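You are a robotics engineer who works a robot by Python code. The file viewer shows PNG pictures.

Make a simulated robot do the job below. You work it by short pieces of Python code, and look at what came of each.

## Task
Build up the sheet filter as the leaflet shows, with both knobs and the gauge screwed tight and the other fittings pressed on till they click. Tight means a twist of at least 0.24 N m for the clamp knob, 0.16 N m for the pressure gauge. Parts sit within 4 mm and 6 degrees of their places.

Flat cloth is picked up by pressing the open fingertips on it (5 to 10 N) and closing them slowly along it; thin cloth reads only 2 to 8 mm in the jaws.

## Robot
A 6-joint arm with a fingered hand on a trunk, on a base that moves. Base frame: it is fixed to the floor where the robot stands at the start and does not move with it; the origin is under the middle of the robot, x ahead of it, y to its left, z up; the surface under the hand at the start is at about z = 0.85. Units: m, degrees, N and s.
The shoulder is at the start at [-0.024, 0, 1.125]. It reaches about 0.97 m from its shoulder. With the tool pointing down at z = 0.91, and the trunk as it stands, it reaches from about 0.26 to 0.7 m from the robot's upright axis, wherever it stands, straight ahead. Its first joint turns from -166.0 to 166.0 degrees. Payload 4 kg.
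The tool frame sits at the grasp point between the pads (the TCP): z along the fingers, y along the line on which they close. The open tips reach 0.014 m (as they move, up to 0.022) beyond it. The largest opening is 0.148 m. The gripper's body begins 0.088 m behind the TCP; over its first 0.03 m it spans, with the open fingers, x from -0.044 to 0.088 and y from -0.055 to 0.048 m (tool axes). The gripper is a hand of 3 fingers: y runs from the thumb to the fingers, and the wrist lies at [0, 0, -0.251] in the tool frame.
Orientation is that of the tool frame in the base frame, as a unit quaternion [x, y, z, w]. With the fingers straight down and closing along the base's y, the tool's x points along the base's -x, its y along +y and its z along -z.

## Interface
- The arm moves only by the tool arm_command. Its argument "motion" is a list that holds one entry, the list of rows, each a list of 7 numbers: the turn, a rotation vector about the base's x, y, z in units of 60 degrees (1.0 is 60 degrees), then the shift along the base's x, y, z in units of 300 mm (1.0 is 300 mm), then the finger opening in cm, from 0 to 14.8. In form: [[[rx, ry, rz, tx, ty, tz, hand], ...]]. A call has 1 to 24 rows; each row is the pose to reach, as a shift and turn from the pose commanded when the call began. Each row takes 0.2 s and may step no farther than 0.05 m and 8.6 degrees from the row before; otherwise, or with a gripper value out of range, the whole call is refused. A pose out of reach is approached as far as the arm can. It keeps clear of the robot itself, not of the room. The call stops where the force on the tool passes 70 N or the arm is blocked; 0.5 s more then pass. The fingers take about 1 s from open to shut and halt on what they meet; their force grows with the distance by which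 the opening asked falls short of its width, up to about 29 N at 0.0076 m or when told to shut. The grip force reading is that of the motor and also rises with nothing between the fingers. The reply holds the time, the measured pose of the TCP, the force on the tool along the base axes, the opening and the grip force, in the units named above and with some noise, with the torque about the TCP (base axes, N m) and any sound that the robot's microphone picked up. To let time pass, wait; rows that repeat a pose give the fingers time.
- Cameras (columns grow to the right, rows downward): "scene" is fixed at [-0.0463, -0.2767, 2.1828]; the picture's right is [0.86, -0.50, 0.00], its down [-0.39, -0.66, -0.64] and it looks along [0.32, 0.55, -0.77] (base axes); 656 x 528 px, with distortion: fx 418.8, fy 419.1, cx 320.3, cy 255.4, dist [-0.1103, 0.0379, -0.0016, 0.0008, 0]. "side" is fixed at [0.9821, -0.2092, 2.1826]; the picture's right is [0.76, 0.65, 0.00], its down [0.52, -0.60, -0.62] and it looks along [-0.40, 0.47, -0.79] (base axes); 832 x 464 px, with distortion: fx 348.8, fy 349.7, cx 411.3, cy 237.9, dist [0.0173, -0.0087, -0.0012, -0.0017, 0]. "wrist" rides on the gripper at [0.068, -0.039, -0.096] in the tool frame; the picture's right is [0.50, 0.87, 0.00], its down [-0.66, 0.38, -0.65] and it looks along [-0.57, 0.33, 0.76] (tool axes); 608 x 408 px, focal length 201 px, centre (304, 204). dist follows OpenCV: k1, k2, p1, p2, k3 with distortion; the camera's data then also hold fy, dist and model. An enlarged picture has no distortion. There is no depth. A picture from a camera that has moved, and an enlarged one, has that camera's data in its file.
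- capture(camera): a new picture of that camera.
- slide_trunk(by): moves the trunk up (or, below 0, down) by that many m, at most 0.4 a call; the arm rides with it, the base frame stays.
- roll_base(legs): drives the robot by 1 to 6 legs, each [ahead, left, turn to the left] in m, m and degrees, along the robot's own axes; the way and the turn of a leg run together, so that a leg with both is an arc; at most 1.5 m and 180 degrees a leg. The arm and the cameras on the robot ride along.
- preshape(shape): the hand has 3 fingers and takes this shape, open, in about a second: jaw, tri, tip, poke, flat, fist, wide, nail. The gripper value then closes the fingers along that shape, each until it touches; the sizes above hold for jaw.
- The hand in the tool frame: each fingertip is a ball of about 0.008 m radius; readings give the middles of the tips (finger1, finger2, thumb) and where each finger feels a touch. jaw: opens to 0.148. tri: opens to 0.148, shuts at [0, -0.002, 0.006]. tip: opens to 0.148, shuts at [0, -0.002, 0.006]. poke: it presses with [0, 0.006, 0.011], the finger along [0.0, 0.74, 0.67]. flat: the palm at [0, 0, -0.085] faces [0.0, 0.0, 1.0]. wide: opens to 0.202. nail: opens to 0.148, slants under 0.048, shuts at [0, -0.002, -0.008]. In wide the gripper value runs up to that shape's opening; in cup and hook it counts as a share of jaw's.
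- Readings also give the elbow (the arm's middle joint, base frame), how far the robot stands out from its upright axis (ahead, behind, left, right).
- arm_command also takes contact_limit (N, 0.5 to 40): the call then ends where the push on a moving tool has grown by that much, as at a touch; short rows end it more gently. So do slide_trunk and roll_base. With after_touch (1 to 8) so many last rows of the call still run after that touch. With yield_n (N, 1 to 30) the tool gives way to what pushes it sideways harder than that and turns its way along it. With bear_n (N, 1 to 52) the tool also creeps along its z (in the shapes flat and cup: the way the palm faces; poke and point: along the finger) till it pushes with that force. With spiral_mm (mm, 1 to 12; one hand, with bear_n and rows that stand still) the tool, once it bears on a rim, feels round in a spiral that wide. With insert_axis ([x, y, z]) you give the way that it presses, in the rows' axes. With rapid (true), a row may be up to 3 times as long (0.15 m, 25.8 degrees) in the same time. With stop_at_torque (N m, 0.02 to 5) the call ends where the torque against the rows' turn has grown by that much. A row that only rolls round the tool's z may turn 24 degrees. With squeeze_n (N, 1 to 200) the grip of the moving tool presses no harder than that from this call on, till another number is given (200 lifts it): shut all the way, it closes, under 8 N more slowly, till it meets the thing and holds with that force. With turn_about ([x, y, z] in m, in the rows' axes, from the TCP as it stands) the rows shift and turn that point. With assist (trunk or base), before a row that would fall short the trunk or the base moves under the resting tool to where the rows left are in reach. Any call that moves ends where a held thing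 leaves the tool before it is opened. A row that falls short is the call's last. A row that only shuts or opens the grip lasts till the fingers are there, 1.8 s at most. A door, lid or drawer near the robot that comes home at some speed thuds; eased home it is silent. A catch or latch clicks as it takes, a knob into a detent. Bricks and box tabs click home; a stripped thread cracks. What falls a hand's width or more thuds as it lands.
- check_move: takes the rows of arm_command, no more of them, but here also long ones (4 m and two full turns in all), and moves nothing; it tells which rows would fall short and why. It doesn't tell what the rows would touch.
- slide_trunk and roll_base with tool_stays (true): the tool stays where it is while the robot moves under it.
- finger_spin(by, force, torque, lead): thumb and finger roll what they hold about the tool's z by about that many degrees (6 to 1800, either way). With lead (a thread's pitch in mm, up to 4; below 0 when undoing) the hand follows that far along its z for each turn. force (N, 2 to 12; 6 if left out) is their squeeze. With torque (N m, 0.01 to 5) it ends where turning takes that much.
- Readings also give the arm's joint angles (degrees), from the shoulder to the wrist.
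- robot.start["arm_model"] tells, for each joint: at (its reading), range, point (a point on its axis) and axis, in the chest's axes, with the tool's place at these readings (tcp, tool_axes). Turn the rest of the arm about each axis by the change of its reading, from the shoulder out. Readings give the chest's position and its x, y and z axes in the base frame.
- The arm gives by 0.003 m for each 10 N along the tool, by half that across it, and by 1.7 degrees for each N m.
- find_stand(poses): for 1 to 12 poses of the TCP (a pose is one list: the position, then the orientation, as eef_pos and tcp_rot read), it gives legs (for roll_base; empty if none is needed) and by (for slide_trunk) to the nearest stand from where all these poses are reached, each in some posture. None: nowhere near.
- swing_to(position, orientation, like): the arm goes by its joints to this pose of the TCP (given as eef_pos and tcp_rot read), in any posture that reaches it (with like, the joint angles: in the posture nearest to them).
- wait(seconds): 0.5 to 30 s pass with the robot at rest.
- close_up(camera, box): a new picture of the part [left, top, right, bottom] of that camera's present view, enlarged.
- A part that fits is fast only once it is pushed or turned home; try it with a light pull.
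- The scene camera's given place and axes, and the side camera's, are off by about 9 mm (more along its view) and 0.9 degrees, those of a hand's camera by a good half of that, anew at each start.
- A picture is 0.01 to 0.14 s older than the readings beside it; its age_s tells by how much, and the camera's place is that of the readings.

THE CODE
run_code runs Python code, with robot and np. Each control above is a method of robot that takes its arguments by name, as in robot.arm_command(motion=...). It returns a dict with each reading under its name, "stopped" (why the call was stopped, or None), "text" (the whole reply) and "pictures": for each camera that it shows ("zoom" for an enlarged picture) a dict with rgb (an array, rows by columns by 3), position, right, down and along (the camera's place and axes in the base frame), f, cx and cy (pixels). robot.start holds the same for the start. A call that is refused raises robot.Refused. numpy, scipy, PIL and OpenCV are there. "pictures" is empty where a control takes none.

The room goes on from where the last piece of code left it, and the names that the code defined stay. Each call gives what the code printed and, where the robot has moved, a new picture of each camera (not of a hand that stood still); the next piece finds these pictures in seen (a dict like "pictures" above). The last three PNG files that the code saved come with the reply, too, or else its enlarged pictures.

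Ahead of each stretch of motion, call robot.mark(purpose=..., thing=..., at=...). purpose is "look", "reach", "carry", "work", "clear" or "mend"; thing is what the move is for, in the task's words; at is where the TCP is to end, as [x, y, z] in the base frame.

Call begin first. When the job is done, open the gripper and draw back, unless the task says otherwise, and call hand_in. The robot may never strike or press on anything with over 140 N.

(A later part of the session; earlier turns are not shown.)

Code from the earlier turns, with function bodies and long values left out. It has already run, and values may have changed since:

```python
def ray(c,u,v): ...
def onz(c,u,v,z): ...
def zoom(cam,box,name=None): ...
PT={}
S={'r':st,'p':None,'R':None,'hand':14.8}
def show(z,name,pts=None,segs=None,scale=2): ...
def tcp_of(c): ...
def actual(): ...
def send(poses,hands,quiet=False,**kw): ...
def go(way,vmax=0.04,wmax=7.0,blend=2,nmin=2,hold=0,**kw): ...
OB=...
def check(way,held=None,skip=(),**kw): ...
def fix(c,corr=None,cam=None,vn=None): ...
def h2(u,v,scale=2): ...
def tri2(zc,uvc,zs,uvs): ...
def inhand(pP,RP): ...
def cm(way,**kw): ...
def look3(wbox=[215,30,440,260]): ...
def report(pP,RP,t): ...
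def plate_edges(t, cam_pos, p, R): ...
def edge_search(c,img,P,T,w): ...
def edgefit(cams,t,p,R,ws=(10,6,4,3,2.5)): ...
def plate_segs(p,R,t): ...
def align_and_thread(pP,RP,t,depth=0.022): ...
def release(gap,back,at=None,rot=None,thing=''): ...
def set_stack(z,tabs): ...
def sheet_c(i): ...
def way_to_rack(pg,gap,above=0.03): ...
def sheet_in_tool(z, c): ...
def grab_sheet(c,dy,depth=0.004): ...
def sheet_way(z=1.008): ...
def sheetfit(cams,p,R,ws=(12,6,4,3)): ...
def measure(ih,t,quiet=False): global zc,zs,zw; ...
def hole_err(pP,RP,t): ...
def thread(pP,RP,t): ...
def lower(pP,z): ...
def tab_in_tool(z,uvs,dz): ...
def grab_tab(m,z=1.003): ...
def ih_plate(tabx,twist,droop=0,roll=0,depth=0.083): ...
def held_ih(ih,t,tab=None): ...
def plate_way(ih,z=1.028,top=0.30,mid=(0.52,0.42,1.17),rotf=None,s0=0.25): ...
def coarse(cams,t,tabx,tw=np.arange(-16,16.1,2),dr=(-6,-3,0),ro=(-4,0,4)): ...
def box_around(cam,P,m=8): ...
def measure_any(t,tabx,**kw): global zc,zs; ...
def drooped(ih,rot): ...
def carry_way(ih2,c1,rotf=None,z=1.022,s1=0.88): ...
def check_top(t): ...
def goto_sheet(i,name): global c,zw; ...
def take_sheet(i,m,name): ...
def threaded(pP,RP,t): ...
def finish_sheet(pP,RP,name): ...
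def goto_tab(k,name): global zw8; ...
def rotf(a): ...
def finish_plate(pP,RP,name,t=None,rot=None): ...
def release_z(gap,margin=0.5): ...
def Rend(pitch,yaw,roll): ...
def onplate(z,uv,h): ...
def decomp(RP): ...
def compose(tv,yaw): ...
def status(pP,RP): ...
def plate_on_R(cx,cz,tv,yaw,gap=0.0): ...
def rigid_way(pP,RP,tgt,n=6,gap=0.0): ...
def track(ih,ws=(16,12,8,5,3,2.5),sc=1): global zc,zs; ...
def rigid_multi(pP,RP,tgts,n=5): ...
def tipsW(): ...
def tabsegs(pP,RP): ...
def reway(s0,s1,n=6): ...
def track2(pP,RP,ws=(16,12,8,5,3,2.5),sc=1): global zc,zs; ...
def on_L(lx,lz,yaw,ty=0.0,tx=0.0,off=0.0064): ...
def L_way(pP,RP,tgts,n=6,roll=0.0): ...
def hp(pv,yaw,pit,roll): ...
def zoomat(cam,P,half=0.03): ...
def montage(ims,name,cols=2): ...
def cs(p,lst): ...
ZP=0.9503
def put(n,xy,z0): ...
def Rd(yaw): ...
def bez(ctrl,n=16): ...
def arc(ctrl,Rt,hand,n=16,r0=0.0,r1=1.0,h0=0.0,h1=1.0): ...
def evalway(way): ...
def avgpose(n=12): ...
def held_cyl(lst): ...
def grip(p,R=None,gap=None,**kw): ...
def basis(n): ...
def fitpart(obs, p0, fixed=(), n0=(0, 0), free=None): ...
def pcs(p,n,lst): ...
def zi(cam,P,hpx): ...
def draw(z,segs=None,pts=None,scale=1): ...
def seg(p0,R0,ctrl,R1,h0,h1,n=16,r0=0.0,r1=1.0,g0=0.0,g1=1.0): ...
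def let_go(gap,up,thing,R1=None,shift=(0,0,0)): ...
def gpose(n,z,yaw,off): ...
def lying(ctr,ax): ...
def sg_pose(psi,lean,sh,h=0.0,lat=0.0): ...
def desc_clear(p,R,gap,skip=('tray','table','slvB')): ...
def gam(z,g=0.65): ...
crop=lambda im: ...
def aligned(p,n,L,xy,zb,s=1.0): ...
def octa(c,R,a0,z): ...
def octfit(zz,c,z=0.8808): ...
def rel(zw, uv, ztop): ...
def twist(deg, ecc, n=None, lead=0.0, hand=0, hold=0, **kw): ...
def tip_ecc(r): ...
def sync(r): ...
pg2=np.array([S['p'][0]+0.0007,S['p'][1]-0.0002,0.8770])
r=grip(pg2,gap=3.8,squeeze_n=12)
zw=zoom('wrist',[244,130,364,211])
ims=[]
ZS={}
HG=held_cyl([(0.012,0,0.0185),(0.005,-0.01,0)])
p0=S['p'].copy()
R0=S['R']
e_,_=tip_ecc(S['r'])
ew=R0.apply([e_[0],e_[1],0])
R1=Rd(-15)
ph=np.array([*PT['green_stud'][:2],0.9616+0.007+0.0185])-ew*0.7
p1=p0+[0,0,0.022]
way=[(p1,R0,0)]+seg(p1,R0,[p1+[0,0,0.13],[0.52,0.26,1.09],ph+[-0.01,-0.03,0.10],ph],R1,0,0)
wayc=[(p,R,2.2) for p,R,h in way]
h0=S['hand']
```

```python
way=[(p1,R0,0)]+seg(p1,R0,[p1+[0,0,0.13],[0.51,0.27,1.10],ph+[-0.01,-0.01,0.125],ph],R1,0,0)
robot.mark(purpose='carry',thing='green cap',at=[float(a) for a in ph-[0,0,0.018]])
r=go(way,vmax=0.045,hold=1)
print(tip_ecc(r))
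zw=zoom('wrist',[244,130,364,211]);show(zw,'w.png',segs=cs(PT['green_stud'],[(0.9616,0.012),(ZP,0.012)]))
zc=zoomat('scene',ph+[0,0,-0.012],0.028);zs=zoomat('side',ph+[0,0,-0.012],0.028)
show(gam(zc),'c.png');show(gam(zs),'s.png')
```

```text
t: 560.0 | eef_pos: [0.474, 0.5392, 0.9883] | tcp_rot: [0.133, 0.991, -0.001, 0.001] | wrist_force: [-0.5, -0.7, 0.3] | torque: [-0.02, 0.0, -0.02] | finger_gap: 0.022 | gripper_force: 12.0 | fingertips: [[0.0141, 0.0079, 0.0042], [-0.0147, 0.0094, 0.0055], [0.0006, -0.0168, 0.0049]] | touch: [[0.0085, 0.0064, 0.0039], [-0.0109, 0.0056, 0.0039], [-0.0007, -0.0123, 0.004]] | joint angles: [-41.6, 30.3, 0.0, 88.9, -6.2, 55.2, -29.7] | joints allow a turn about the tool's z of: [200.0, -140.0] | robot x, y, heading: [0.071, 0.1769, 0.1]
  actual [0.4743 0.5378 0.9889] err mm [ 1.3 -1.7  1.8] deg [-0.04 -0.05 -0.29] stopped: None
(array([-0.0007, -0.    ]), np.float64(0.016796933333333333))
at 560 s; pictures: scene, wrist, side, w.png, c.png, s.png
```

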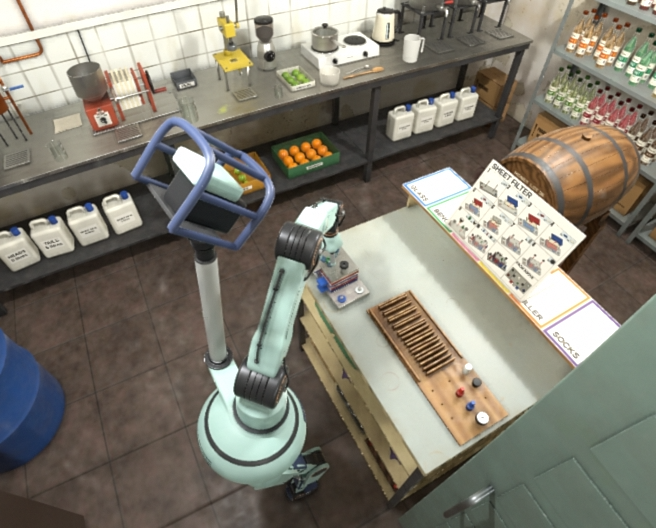

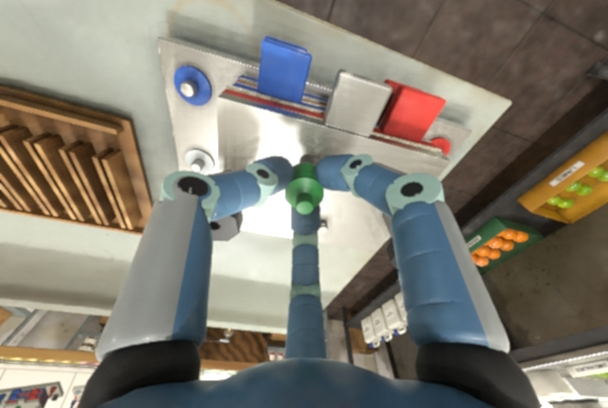

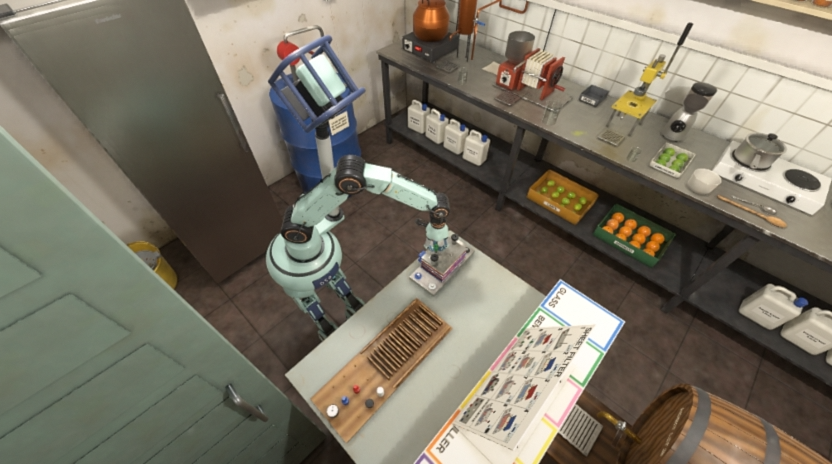

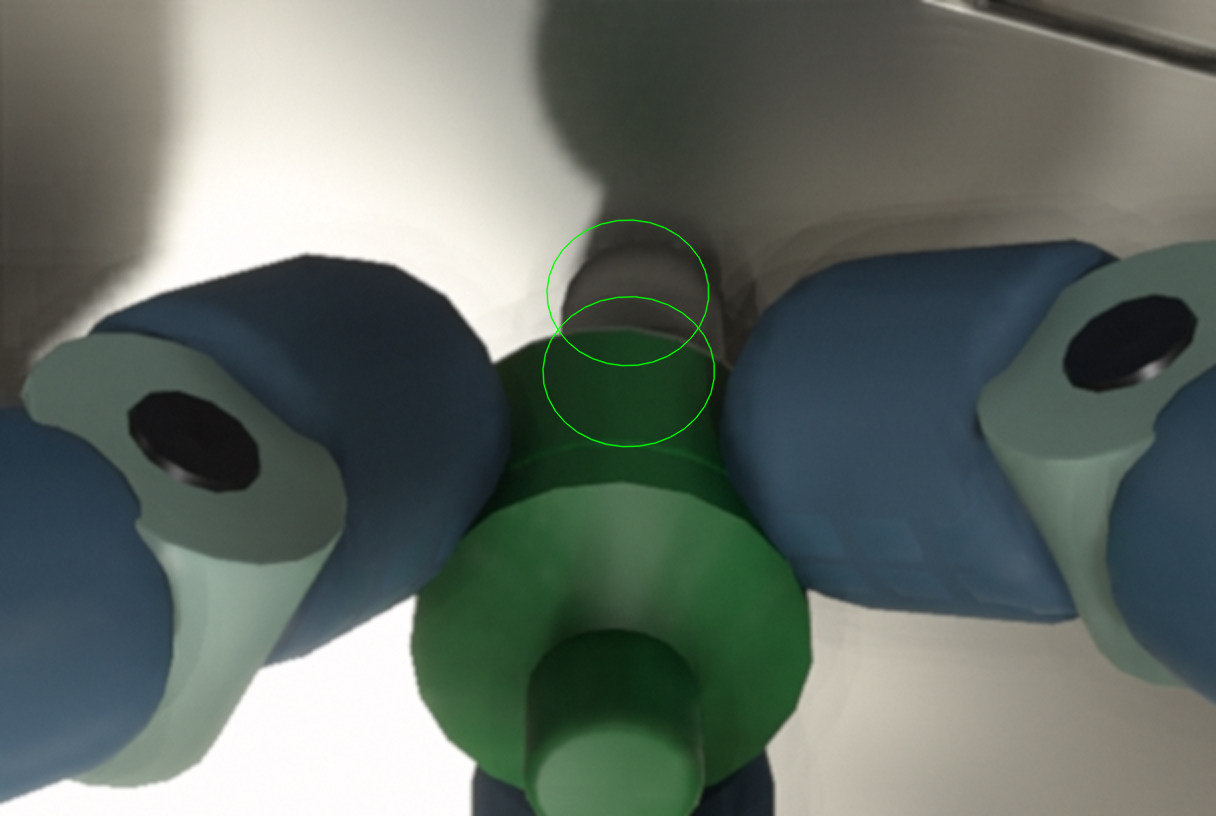

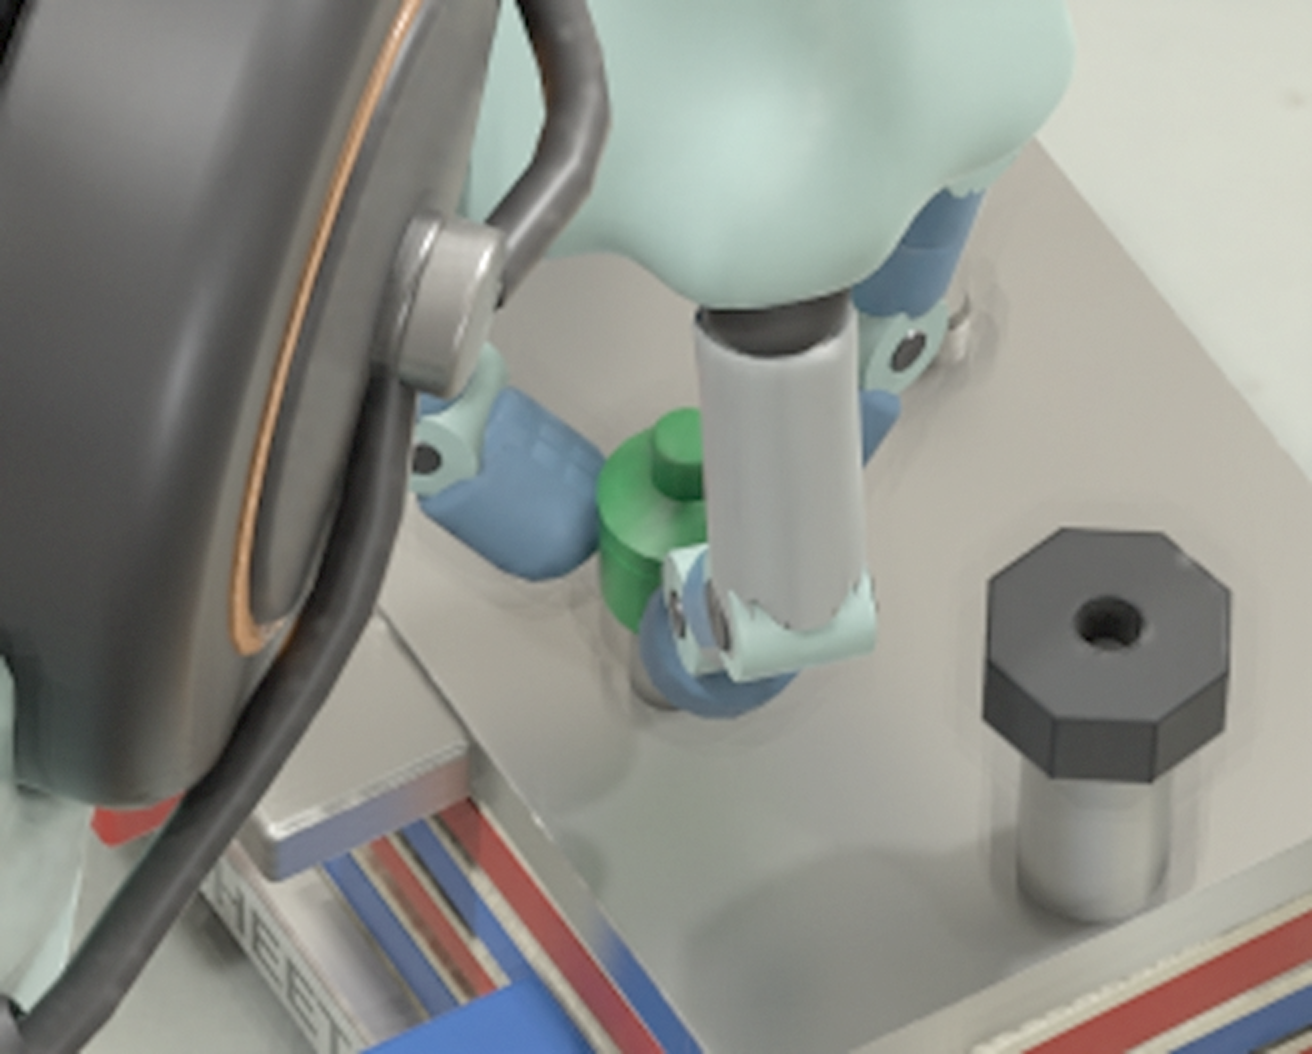

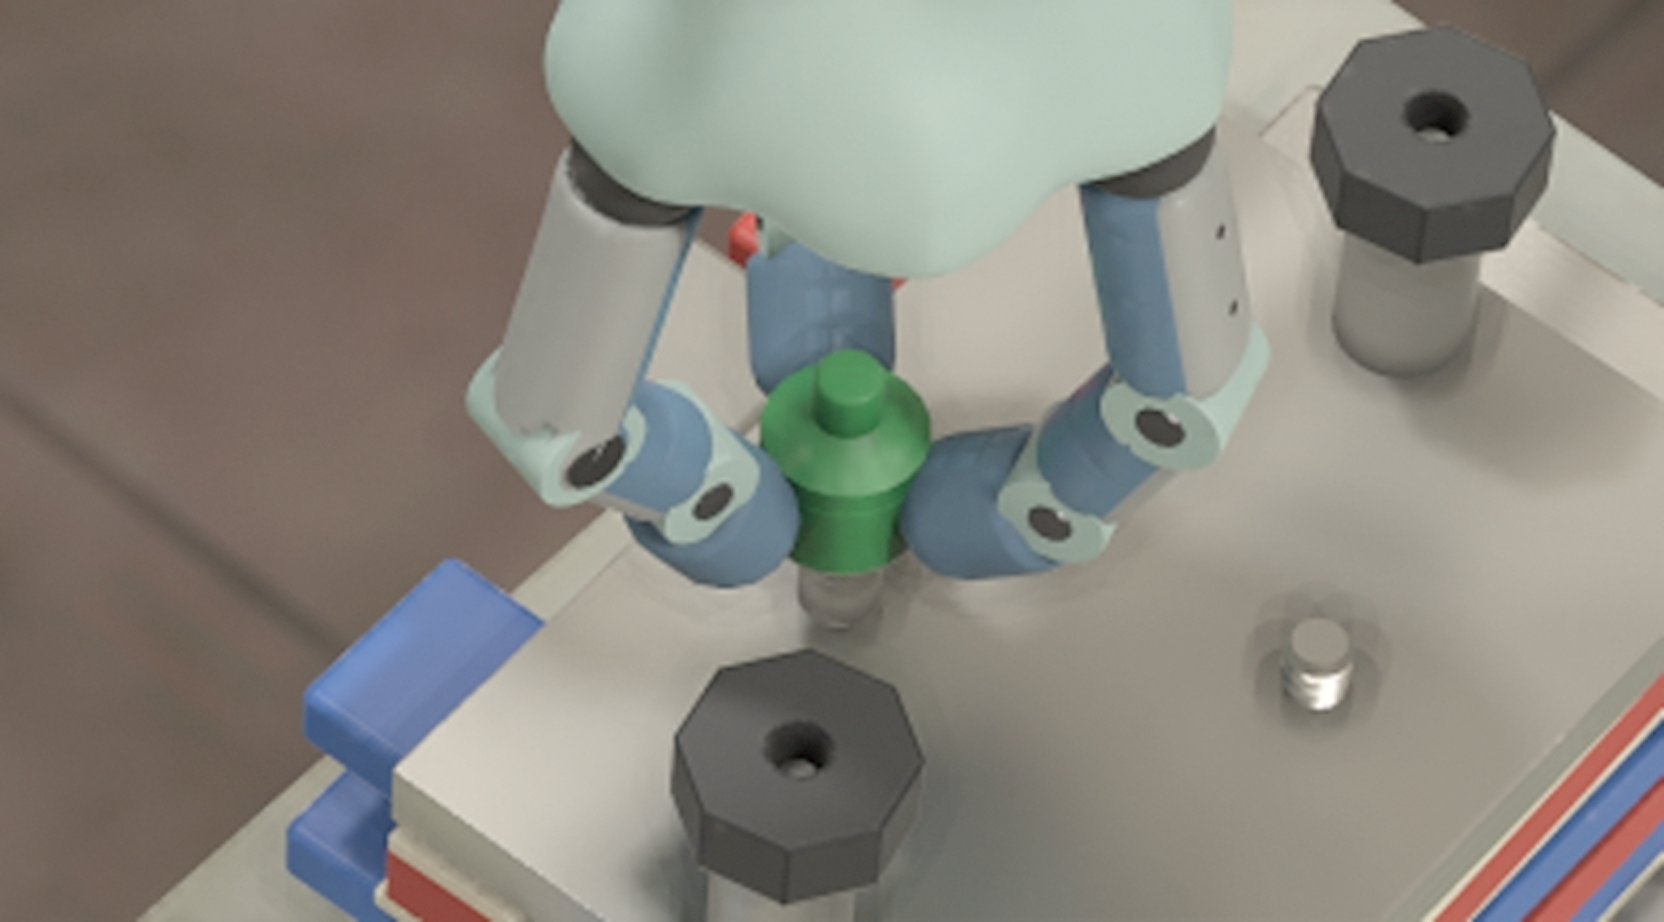

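```python
from scipy.optimize import least_squares
def fit2(obs,p0,par0,tiltw=0.0,n0=(0,0)):
    # obs: (zoom,kind,depth,radius,pts); depth/radius may be names in par0
    keys=list(par0)
    def unpack(x):
        n=np.array([x[3],x[4],1.]);n/=np.linalg.norm(n);return x[:3],n,dict(zip(keys,x[5:]))
    def res(x):
        p,n,pr=unpack(x);out=[]
        for z,kind,d,rad,pts in obs:
            c=fix(z);d=pr.get(d,d);rad=pr.get(rad,rad);q=p-n*d
            for uv in pts:
                o,dd=ray(c,*h2(*uv));dd=dd/np.linalg.norm(dd)
                if kind=='pt':
                    e=(q-o)-dd*((q-o)@dd);out+= [e@c['right'],e@c['down']]
                elif kind=='circ':
                    X=o+dd*((q-o)@n)/(dd@n);out.append(np.linalg.norm(X-q)-rad)
                else:
                    w=np.cross(dd,n);w/=np.linalg.norm(w);out.append(abs((q-o)@w)-rad)
        out+=[tiltw*(x[3]-n0[0]),tiltw*(x[4]-n0[1])]
        out+=[0.05*(pr[k]-par0[k]) for k in keys]
        return np.array(out)*1e3
    s=least_squares(res,np.r_[p0,n0,[par0[k] for k in keys]],x_scale=1e-3)
    p,n,pr=unpack(s.x);print('p',p.round(4),'tilt deg',np.degrees(n[:2]).round(1),{k:round(v*1e3,1) for k,v in pr.items()},'res',s.fun.round(1))
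    return p,n,pr
obs=[(zs,'circ',0,'r',[(762,435),(931,432),(846,497),(790,483),(905,480),(790,382),(905,380)]),(zs,'pt','dp',0,[(852,375)]),(zs,'circ','db','r',[(843,573),(805,565),(885,563)]),
     (zc,'circ',0,'r',[(598,495),(618,452),(612,535),(660,561)]),(zc,'pt','dp',0,[(688,438)]),(zc,'circ','db','r',[(602,580),(620,618)])]
p,n,pr=fit2(obs,ph,dict(r=0.012,dp=-0.012,db=0.019),tiltw=0.003)
print('bottom',p-n*pr['db'],'stud',PT['green_stud'])
print(tri2(zc,(688,438),zs,(852,375)))
obsw=[(zw,'circ',0,0.012,[(620,483),(412,635),(812,640),(490,520),(750,518),(450,742),(785,725)]),(zw,'pt',pr['dp'],0,[(616,782)]),(zw,'circ',pr['db'],0.012,[(620,328),(530,345),(700,350)])]
pw,nw,_=fit2(obsw,ph,{},tiltw=0.001);print('wrist: bottom',pw-nw*pr['db'], 'tcp',tcp_of(zw)[0])
print('stud foot by wrist',onz(fix(zw),*h2(642,315),ZP))
```

```text
p [0.4734 0.5364 0.9904] tilt deg [-2.2 -0.1] {'r': np.float64(11.7), 'dp': np.float64(-12.0), 'db': np.float64(16.7)} res [-0.1 -0.1 -0.2  0.3 -0.1 -0.1  0.6 -0.5  0.3  0.1  0.1 -0.3 -0.1 -0.4  0.2  0.  -0.2 -0.3 -0.2  0.2 -0.1 -0.  -0.   0.  -0.1]
bottom [0.4741 0.5365 0.9737] stud [0.4733 0.5384 0.9616]
(array([0.4731, 0.5367, 1.0021]), [np.float64(0.00044821592050238034), np.float64(0.0004482159205023894)])
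p [0.4748 0.5377 0.9913] tilt deg [-0.4  1.4] {} res [-0.1 -0.1 -0.2 -0.2  0.2  0.2  0.1  0.1  0.2  0.2 -0.   0.  -0.   0. ]
wrist: bottom [0.4749 0.5373 0.9746] tcp [0.4743 0.5378 0.9889]
stud foot by wrist [0.4747 0.5399 0.9503]
at 560 s; pictures: none, as the robot has not moved
```

```python
pH=S['p'].copy();RH=S['R'];zb0=0.9737
d=np.array([-0.0005,0.0021,0])
poses=[(pH+d*0.6-[0,0,0.003],RH),(pH+d-[0,0,0.007],RH)]+[(pH+d-[0,0,z],RH) for z in (0.011,0.015,0.019,0.022,0.025)]
z_act0=actual()[0][2]
r=send(poses,[0]*len(poses),contact_limit=5)
print('descended',(z_act0-S['pa'][2])*1e3)
zc=zoomat('scene',[*PT['green_stud'][:2],0.965],0.028);zs=zoomat('side',[*PT['green_stud'][:2],0.965],0.028)
show(gam(zs),'s.png',segs=cs(PT['green_stud'],[(ZP,0.0236),(ZP+0.0167,0.0236)]))
zw=zoom('wrist',[244,130,364,211]);show(zw,'w.png')
```

```text
t: 562.2 | eef_pos: [0.4734, 0.5411, 0.9651] | tcp_rot: [0.133, 0.991, -0.001, 0.0] | wrist_force: [-1.4, -1.2, 0.2] | torque: [0.02, 0.01, 0.02] | finger_gap: 0.0213 | gripper_force: 11.6 | fingertips: [[0.0134, 0.007, 0.0051], [-0.0155, 0.008, 0.0051], [0.0006, -0.0168, 0.0049]] | touch: [[0.0089, 0.006, 0.0043], [-0.0109, 0.0057, 0.0034], [-0.0017, -0.0118, 0.004]] | joint angles: [-41.6, 32.4, 0.0, 89.5, -6.4, 52.6, -29.4] | joints allow a turn about the tool's z of: [200.0, -140.0] | robot x, y, heading: [0.071, 0.1769, 0.1] | heard: snap | stopped in row 7: the force on the tool changed by as much as was asked; the commanded pose now lies on the row's line, as far along as the tool got
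  actual [0.4723 0.5392 0.9655] err mm [-0.3 -2.3  3.4] deg [ 0.03 -0.01 -0.33] stopped: stopped in row 7: the force on the tool changed by as much as was asked; the commanded pose now lies on the row's line, as far along as the tool got
descended 23.330196967655592
at 562 s; pictures: scene, wrist, side, s.png, w.png
```

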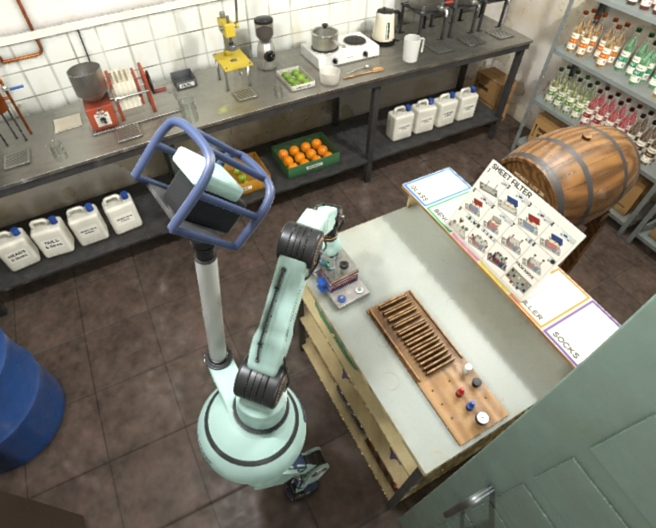

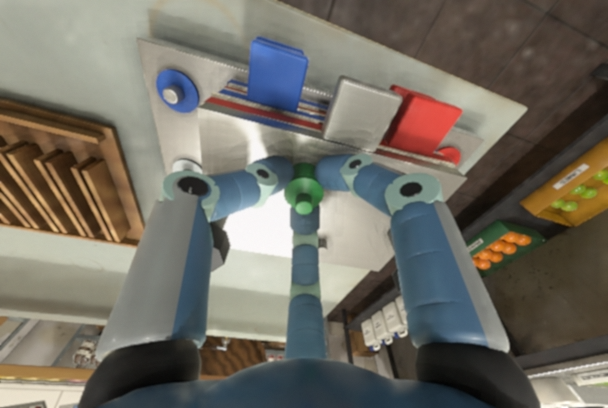

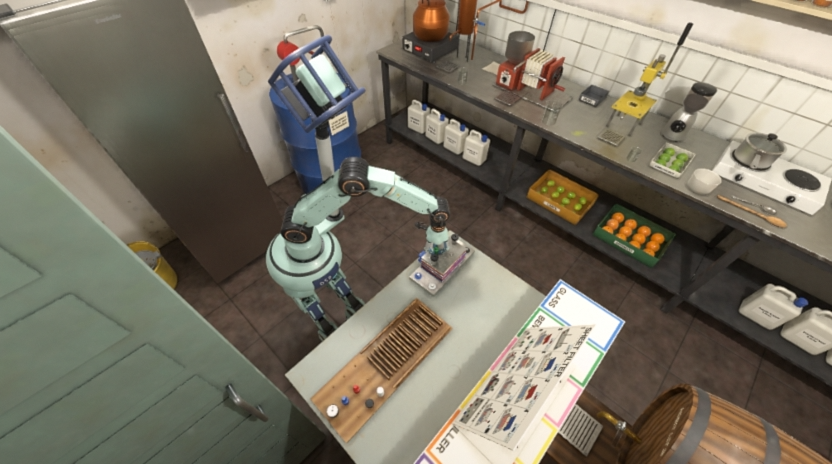

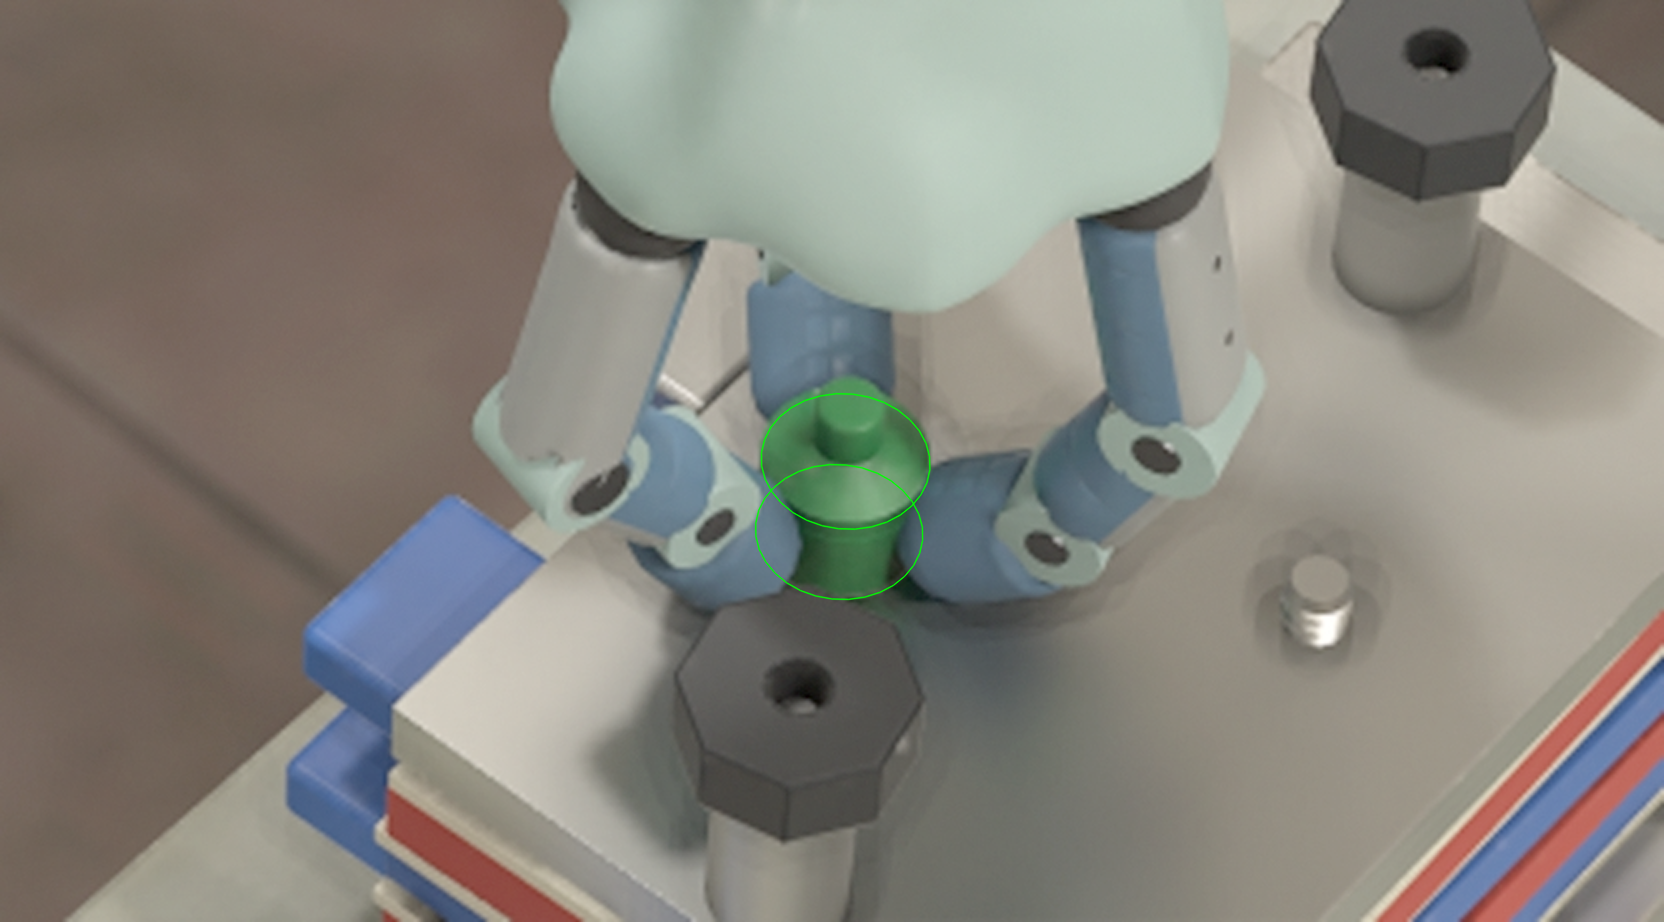

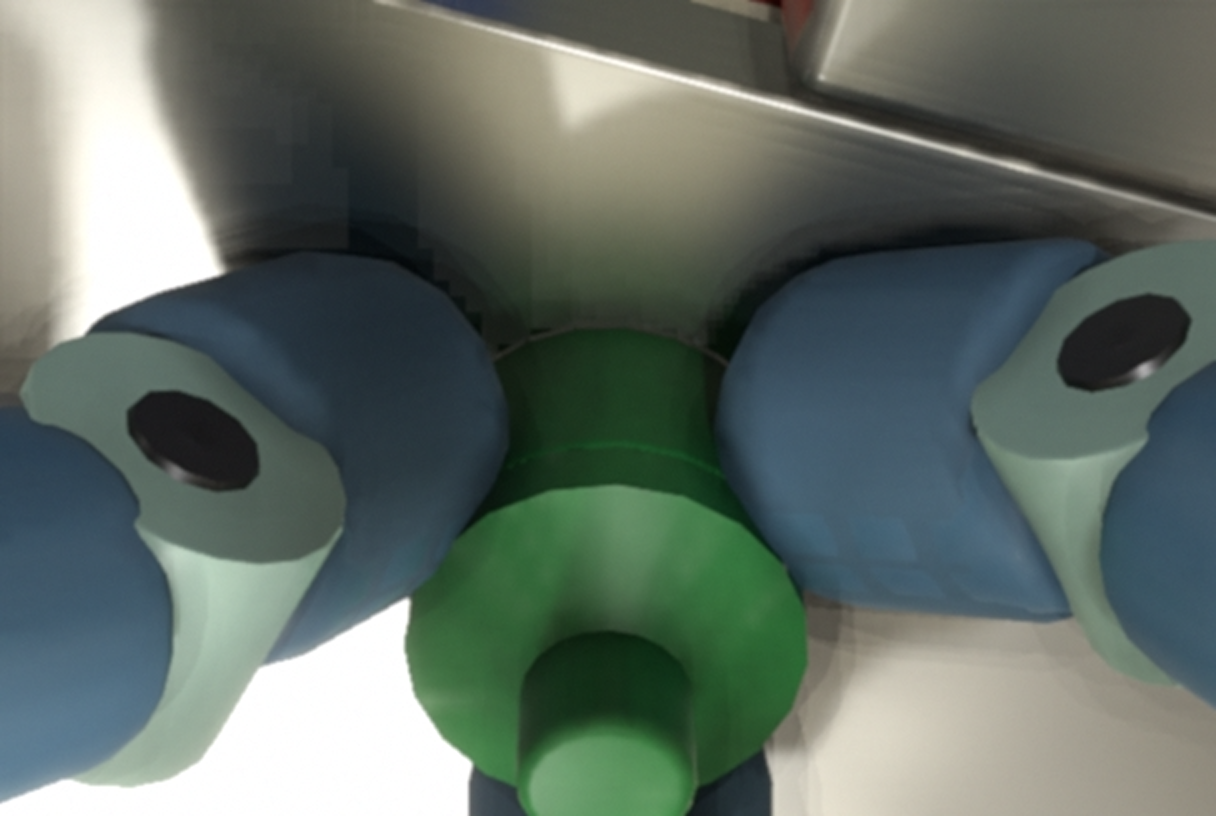

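```python
def pull_test(thing,up=0.0012):
    p=S['p'].copy();R=S['R']
    robot.mark(purpose='work',thing=thing,at=[float(a) for a in p+[0,0,up]])
    poses=[(p+[0,0,up*0.6],R),(p+[0,0,up],R),(p+[0,0,up],R),(p+[0,0,up],R)]
    return send(poses,[0]*4)
r=pull_test('green cap')
zs=zoomat('side',[*PT['green_stud'][:2],0.965],0.028)
show(gam(zs),'s.png',segs=cs(PT['green_stud'],[(ZP,0.0236),(ZP+0.0167,0.0236)]))
```

```text
t: 563.1 | eef_pos: [0.4734, 0.5412, 0.9653] | tcp_rot: [0.133, 0.991, -0.001, 0.0] | wrist_force: [-0.7, -3.8, -1.6] | mean force: [-1.66, -1.89, -1.4] | torque: [-0.02, 0.04, 0.01] | finger_gap: 0.0213 | gripper_force: 12.4 | fingertips: [[0.0134, 0.007, 0.0051], [-0.0155, 0.008, 0.0051], [0.0006, -0.0168, 0.0049]] | touch: [[0.0086, 0.0059, 0.004], [-0.0117, 0.0052, 0.0034], [-0.0004, -0.0119, 0.0045]] | joint angles: [-41.6, 32.4, 0.0, 89.5, -6.3, 52.7, -29.4] | joints allow a turn about the tool's z of: [200.0, -140.0] | robot x, y, heading: [0.071, 0.1769, 0.1]
  actual [0.4722 0.5393 0.9657] err mm [-0.1  0.1 -1. ] deg [-0.02  0.03  0.  ] stopped: None
at 563 s; pictures: scene, wrist, side, s.png
```

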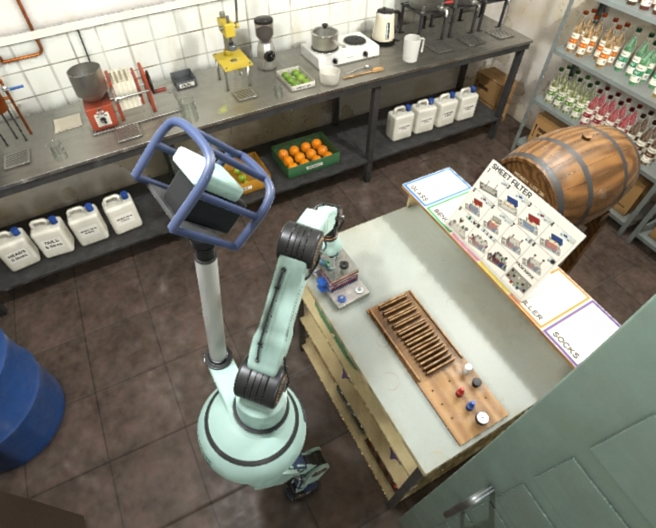

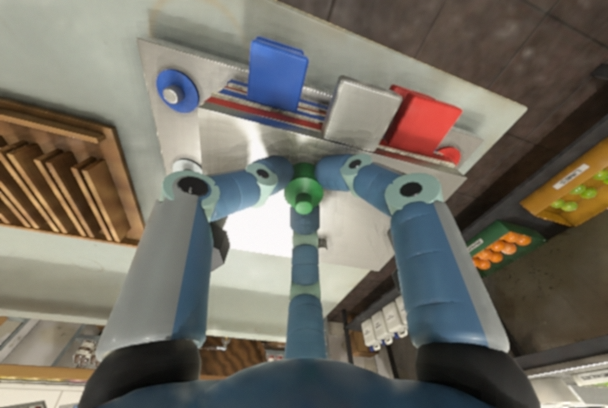

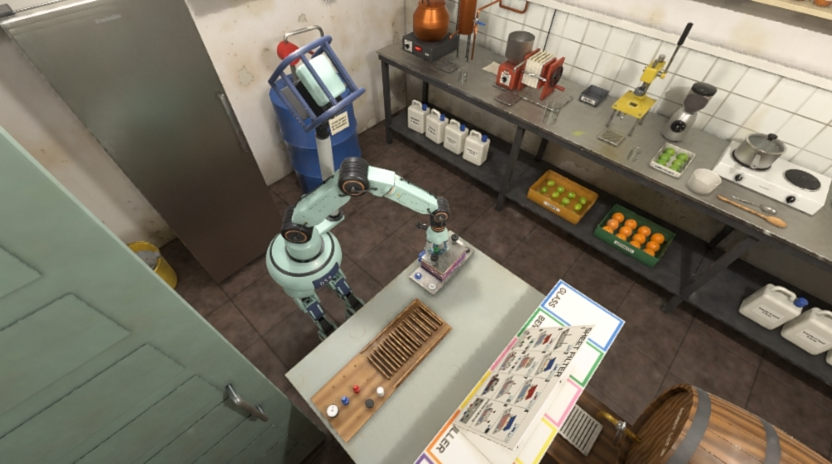

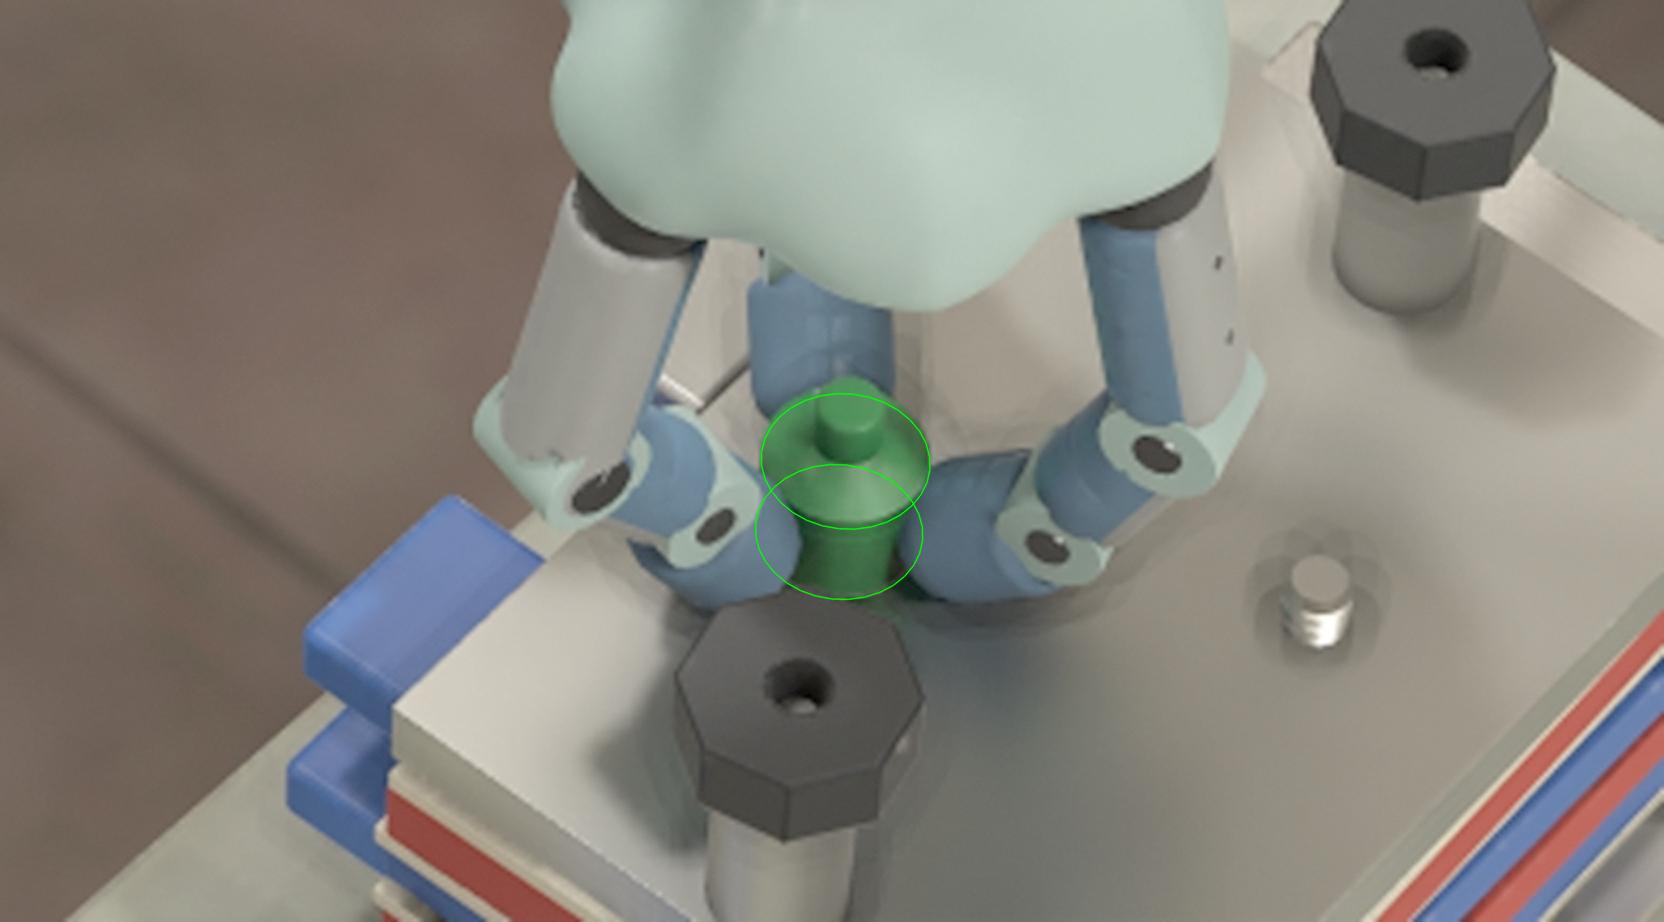

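```python
r=pull_test('green cap',0.0010)
zs=zoomat('side',[*PT['green_stud'][:2],0.965],0.028)
show(gam(zs),'s.png',segs=cs(PT['green_stud'],[(ZP,0.0236),(ZP+0.0167,0.0236)]))
```

```text
t: 564.0 | eef_pos: [0.4733, 0.5409, 0.9656] | tcp_rot: [0.133, 0.991, -0.001, 0.0] | wrist_force: [-1.4, -1.4, -5.1] | mean force: [-0.91, -1.2, -4.6] | torque: [0.0, 0.05, 0.04] | finger_gap: 0.0212 | gripper_force: 11.9 | fingertips: [[0.0128, 0.0083, 0.0055], [-0.015, 0.0087, 0.0055], [0.0006, -0.0168, 0.0049]] | touch: [[0.0091, 0.0054, 0.0037], [-0.0112, 0.0064, 0.0027], [-0.0011, -0.0115, 0.0032]] | joint angles: [-41.6, 32.3, 0.0, 89.6, -6.3, 52.6, -29.5] | joints allow a turn about the tool's z of: [200.0, -140.0] | robot x, y, heading: [0.071, 0.1769, 0.1]
  actual [0.4722 0.539  0.966 ] err mm [-0.1 -0.2 -1.7] deg [0.02 0.   0.03] stopped: None
at 564 s; pictures: scene, wrist, side, s.png
```

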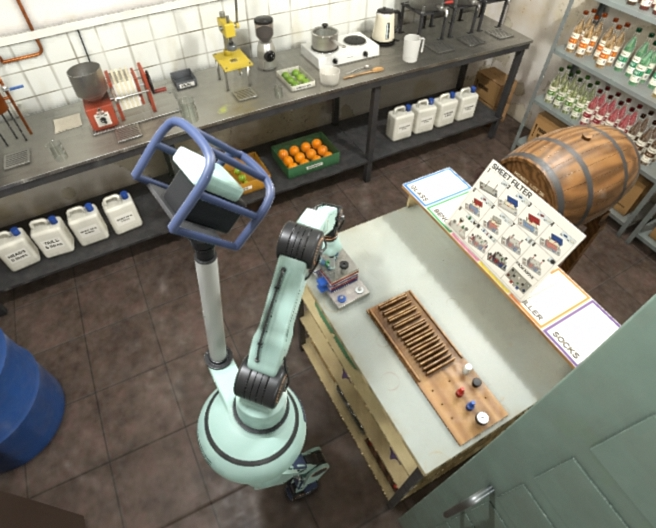

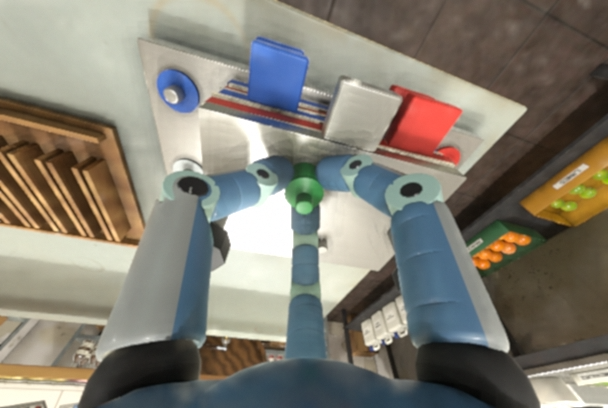

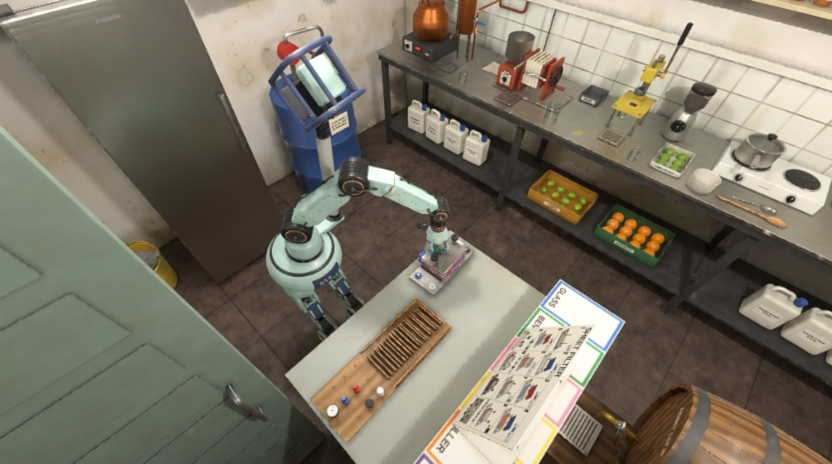

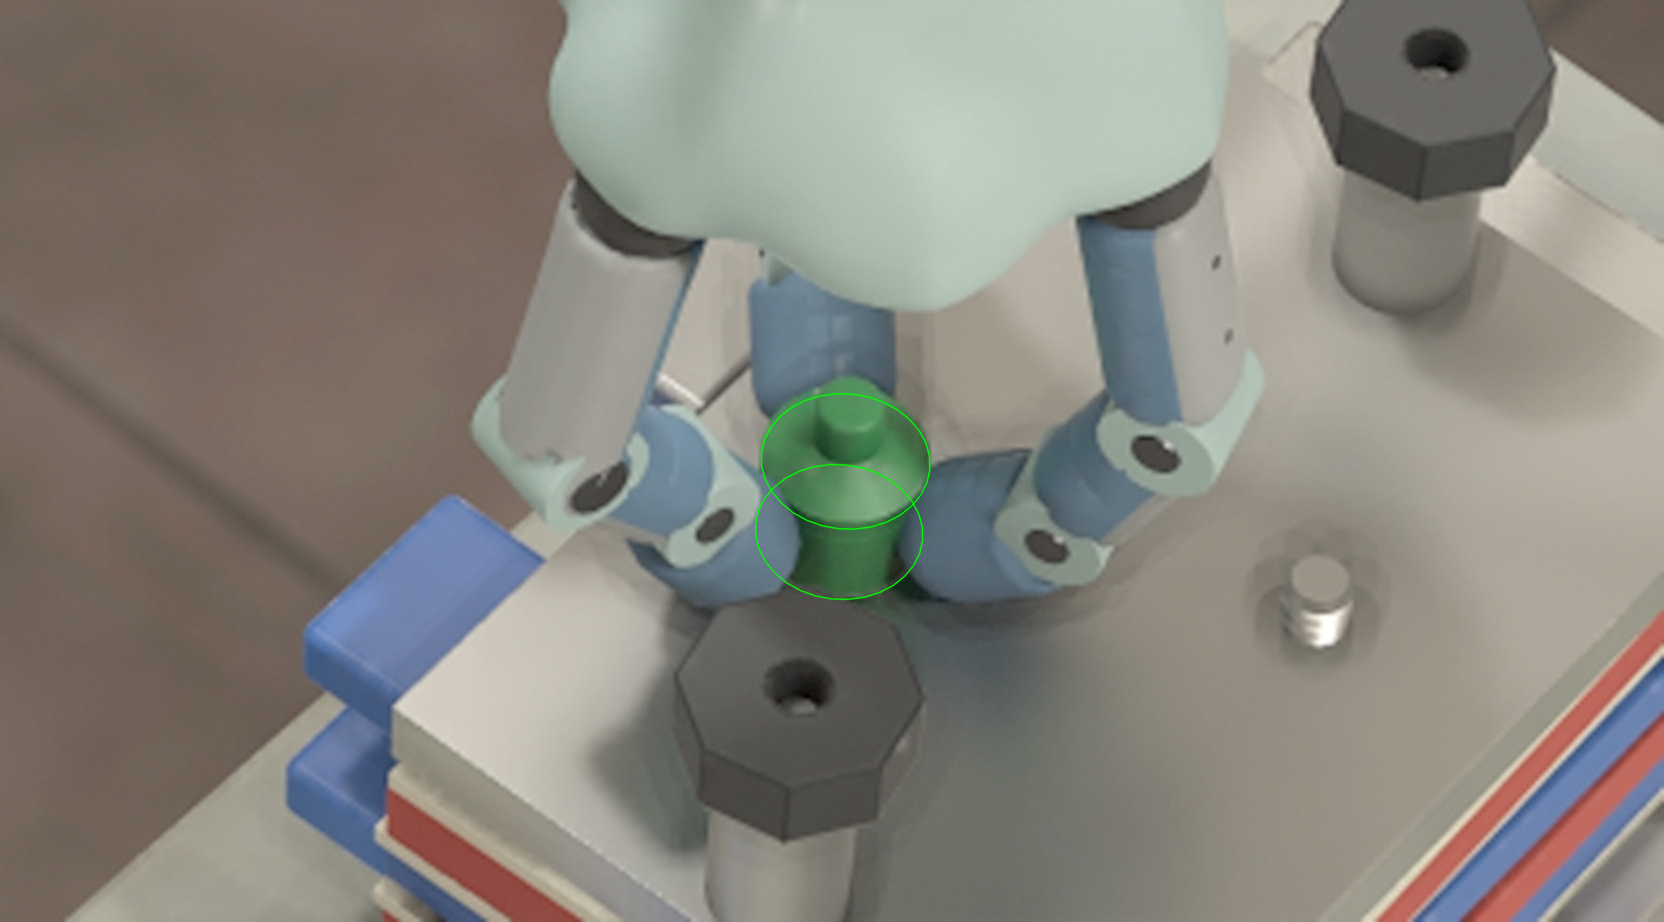

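```python
put('green',PT['green_stud'][:2],ZP+0.001)
zc=zoomat('scene',PT['gauge']-[0,0,0.012],0.022);zs=zoomat('side',PT['gauge']-[0,0,0.012],0.022)
sg=cs(PT['gauge'],[(0.9007,0.040),(0.8867,0.040)])
show(gam(zc),'c.png',segs=sg);show(gam(zs),'s.png',segs=sg)
for yw in (-15,0,15):
    pg,Rg=gpose('gauge',0.8985,yw,0);print(yw,desc_clear(pg,Rg,5.6,skip=('gauge','tray','table')))
```

```text
-15 (19.2, 'blue')
0 (26.3, 'blue')
15 (17.5, 'blue')
at 564 s; pictures: c.png, s.png
```

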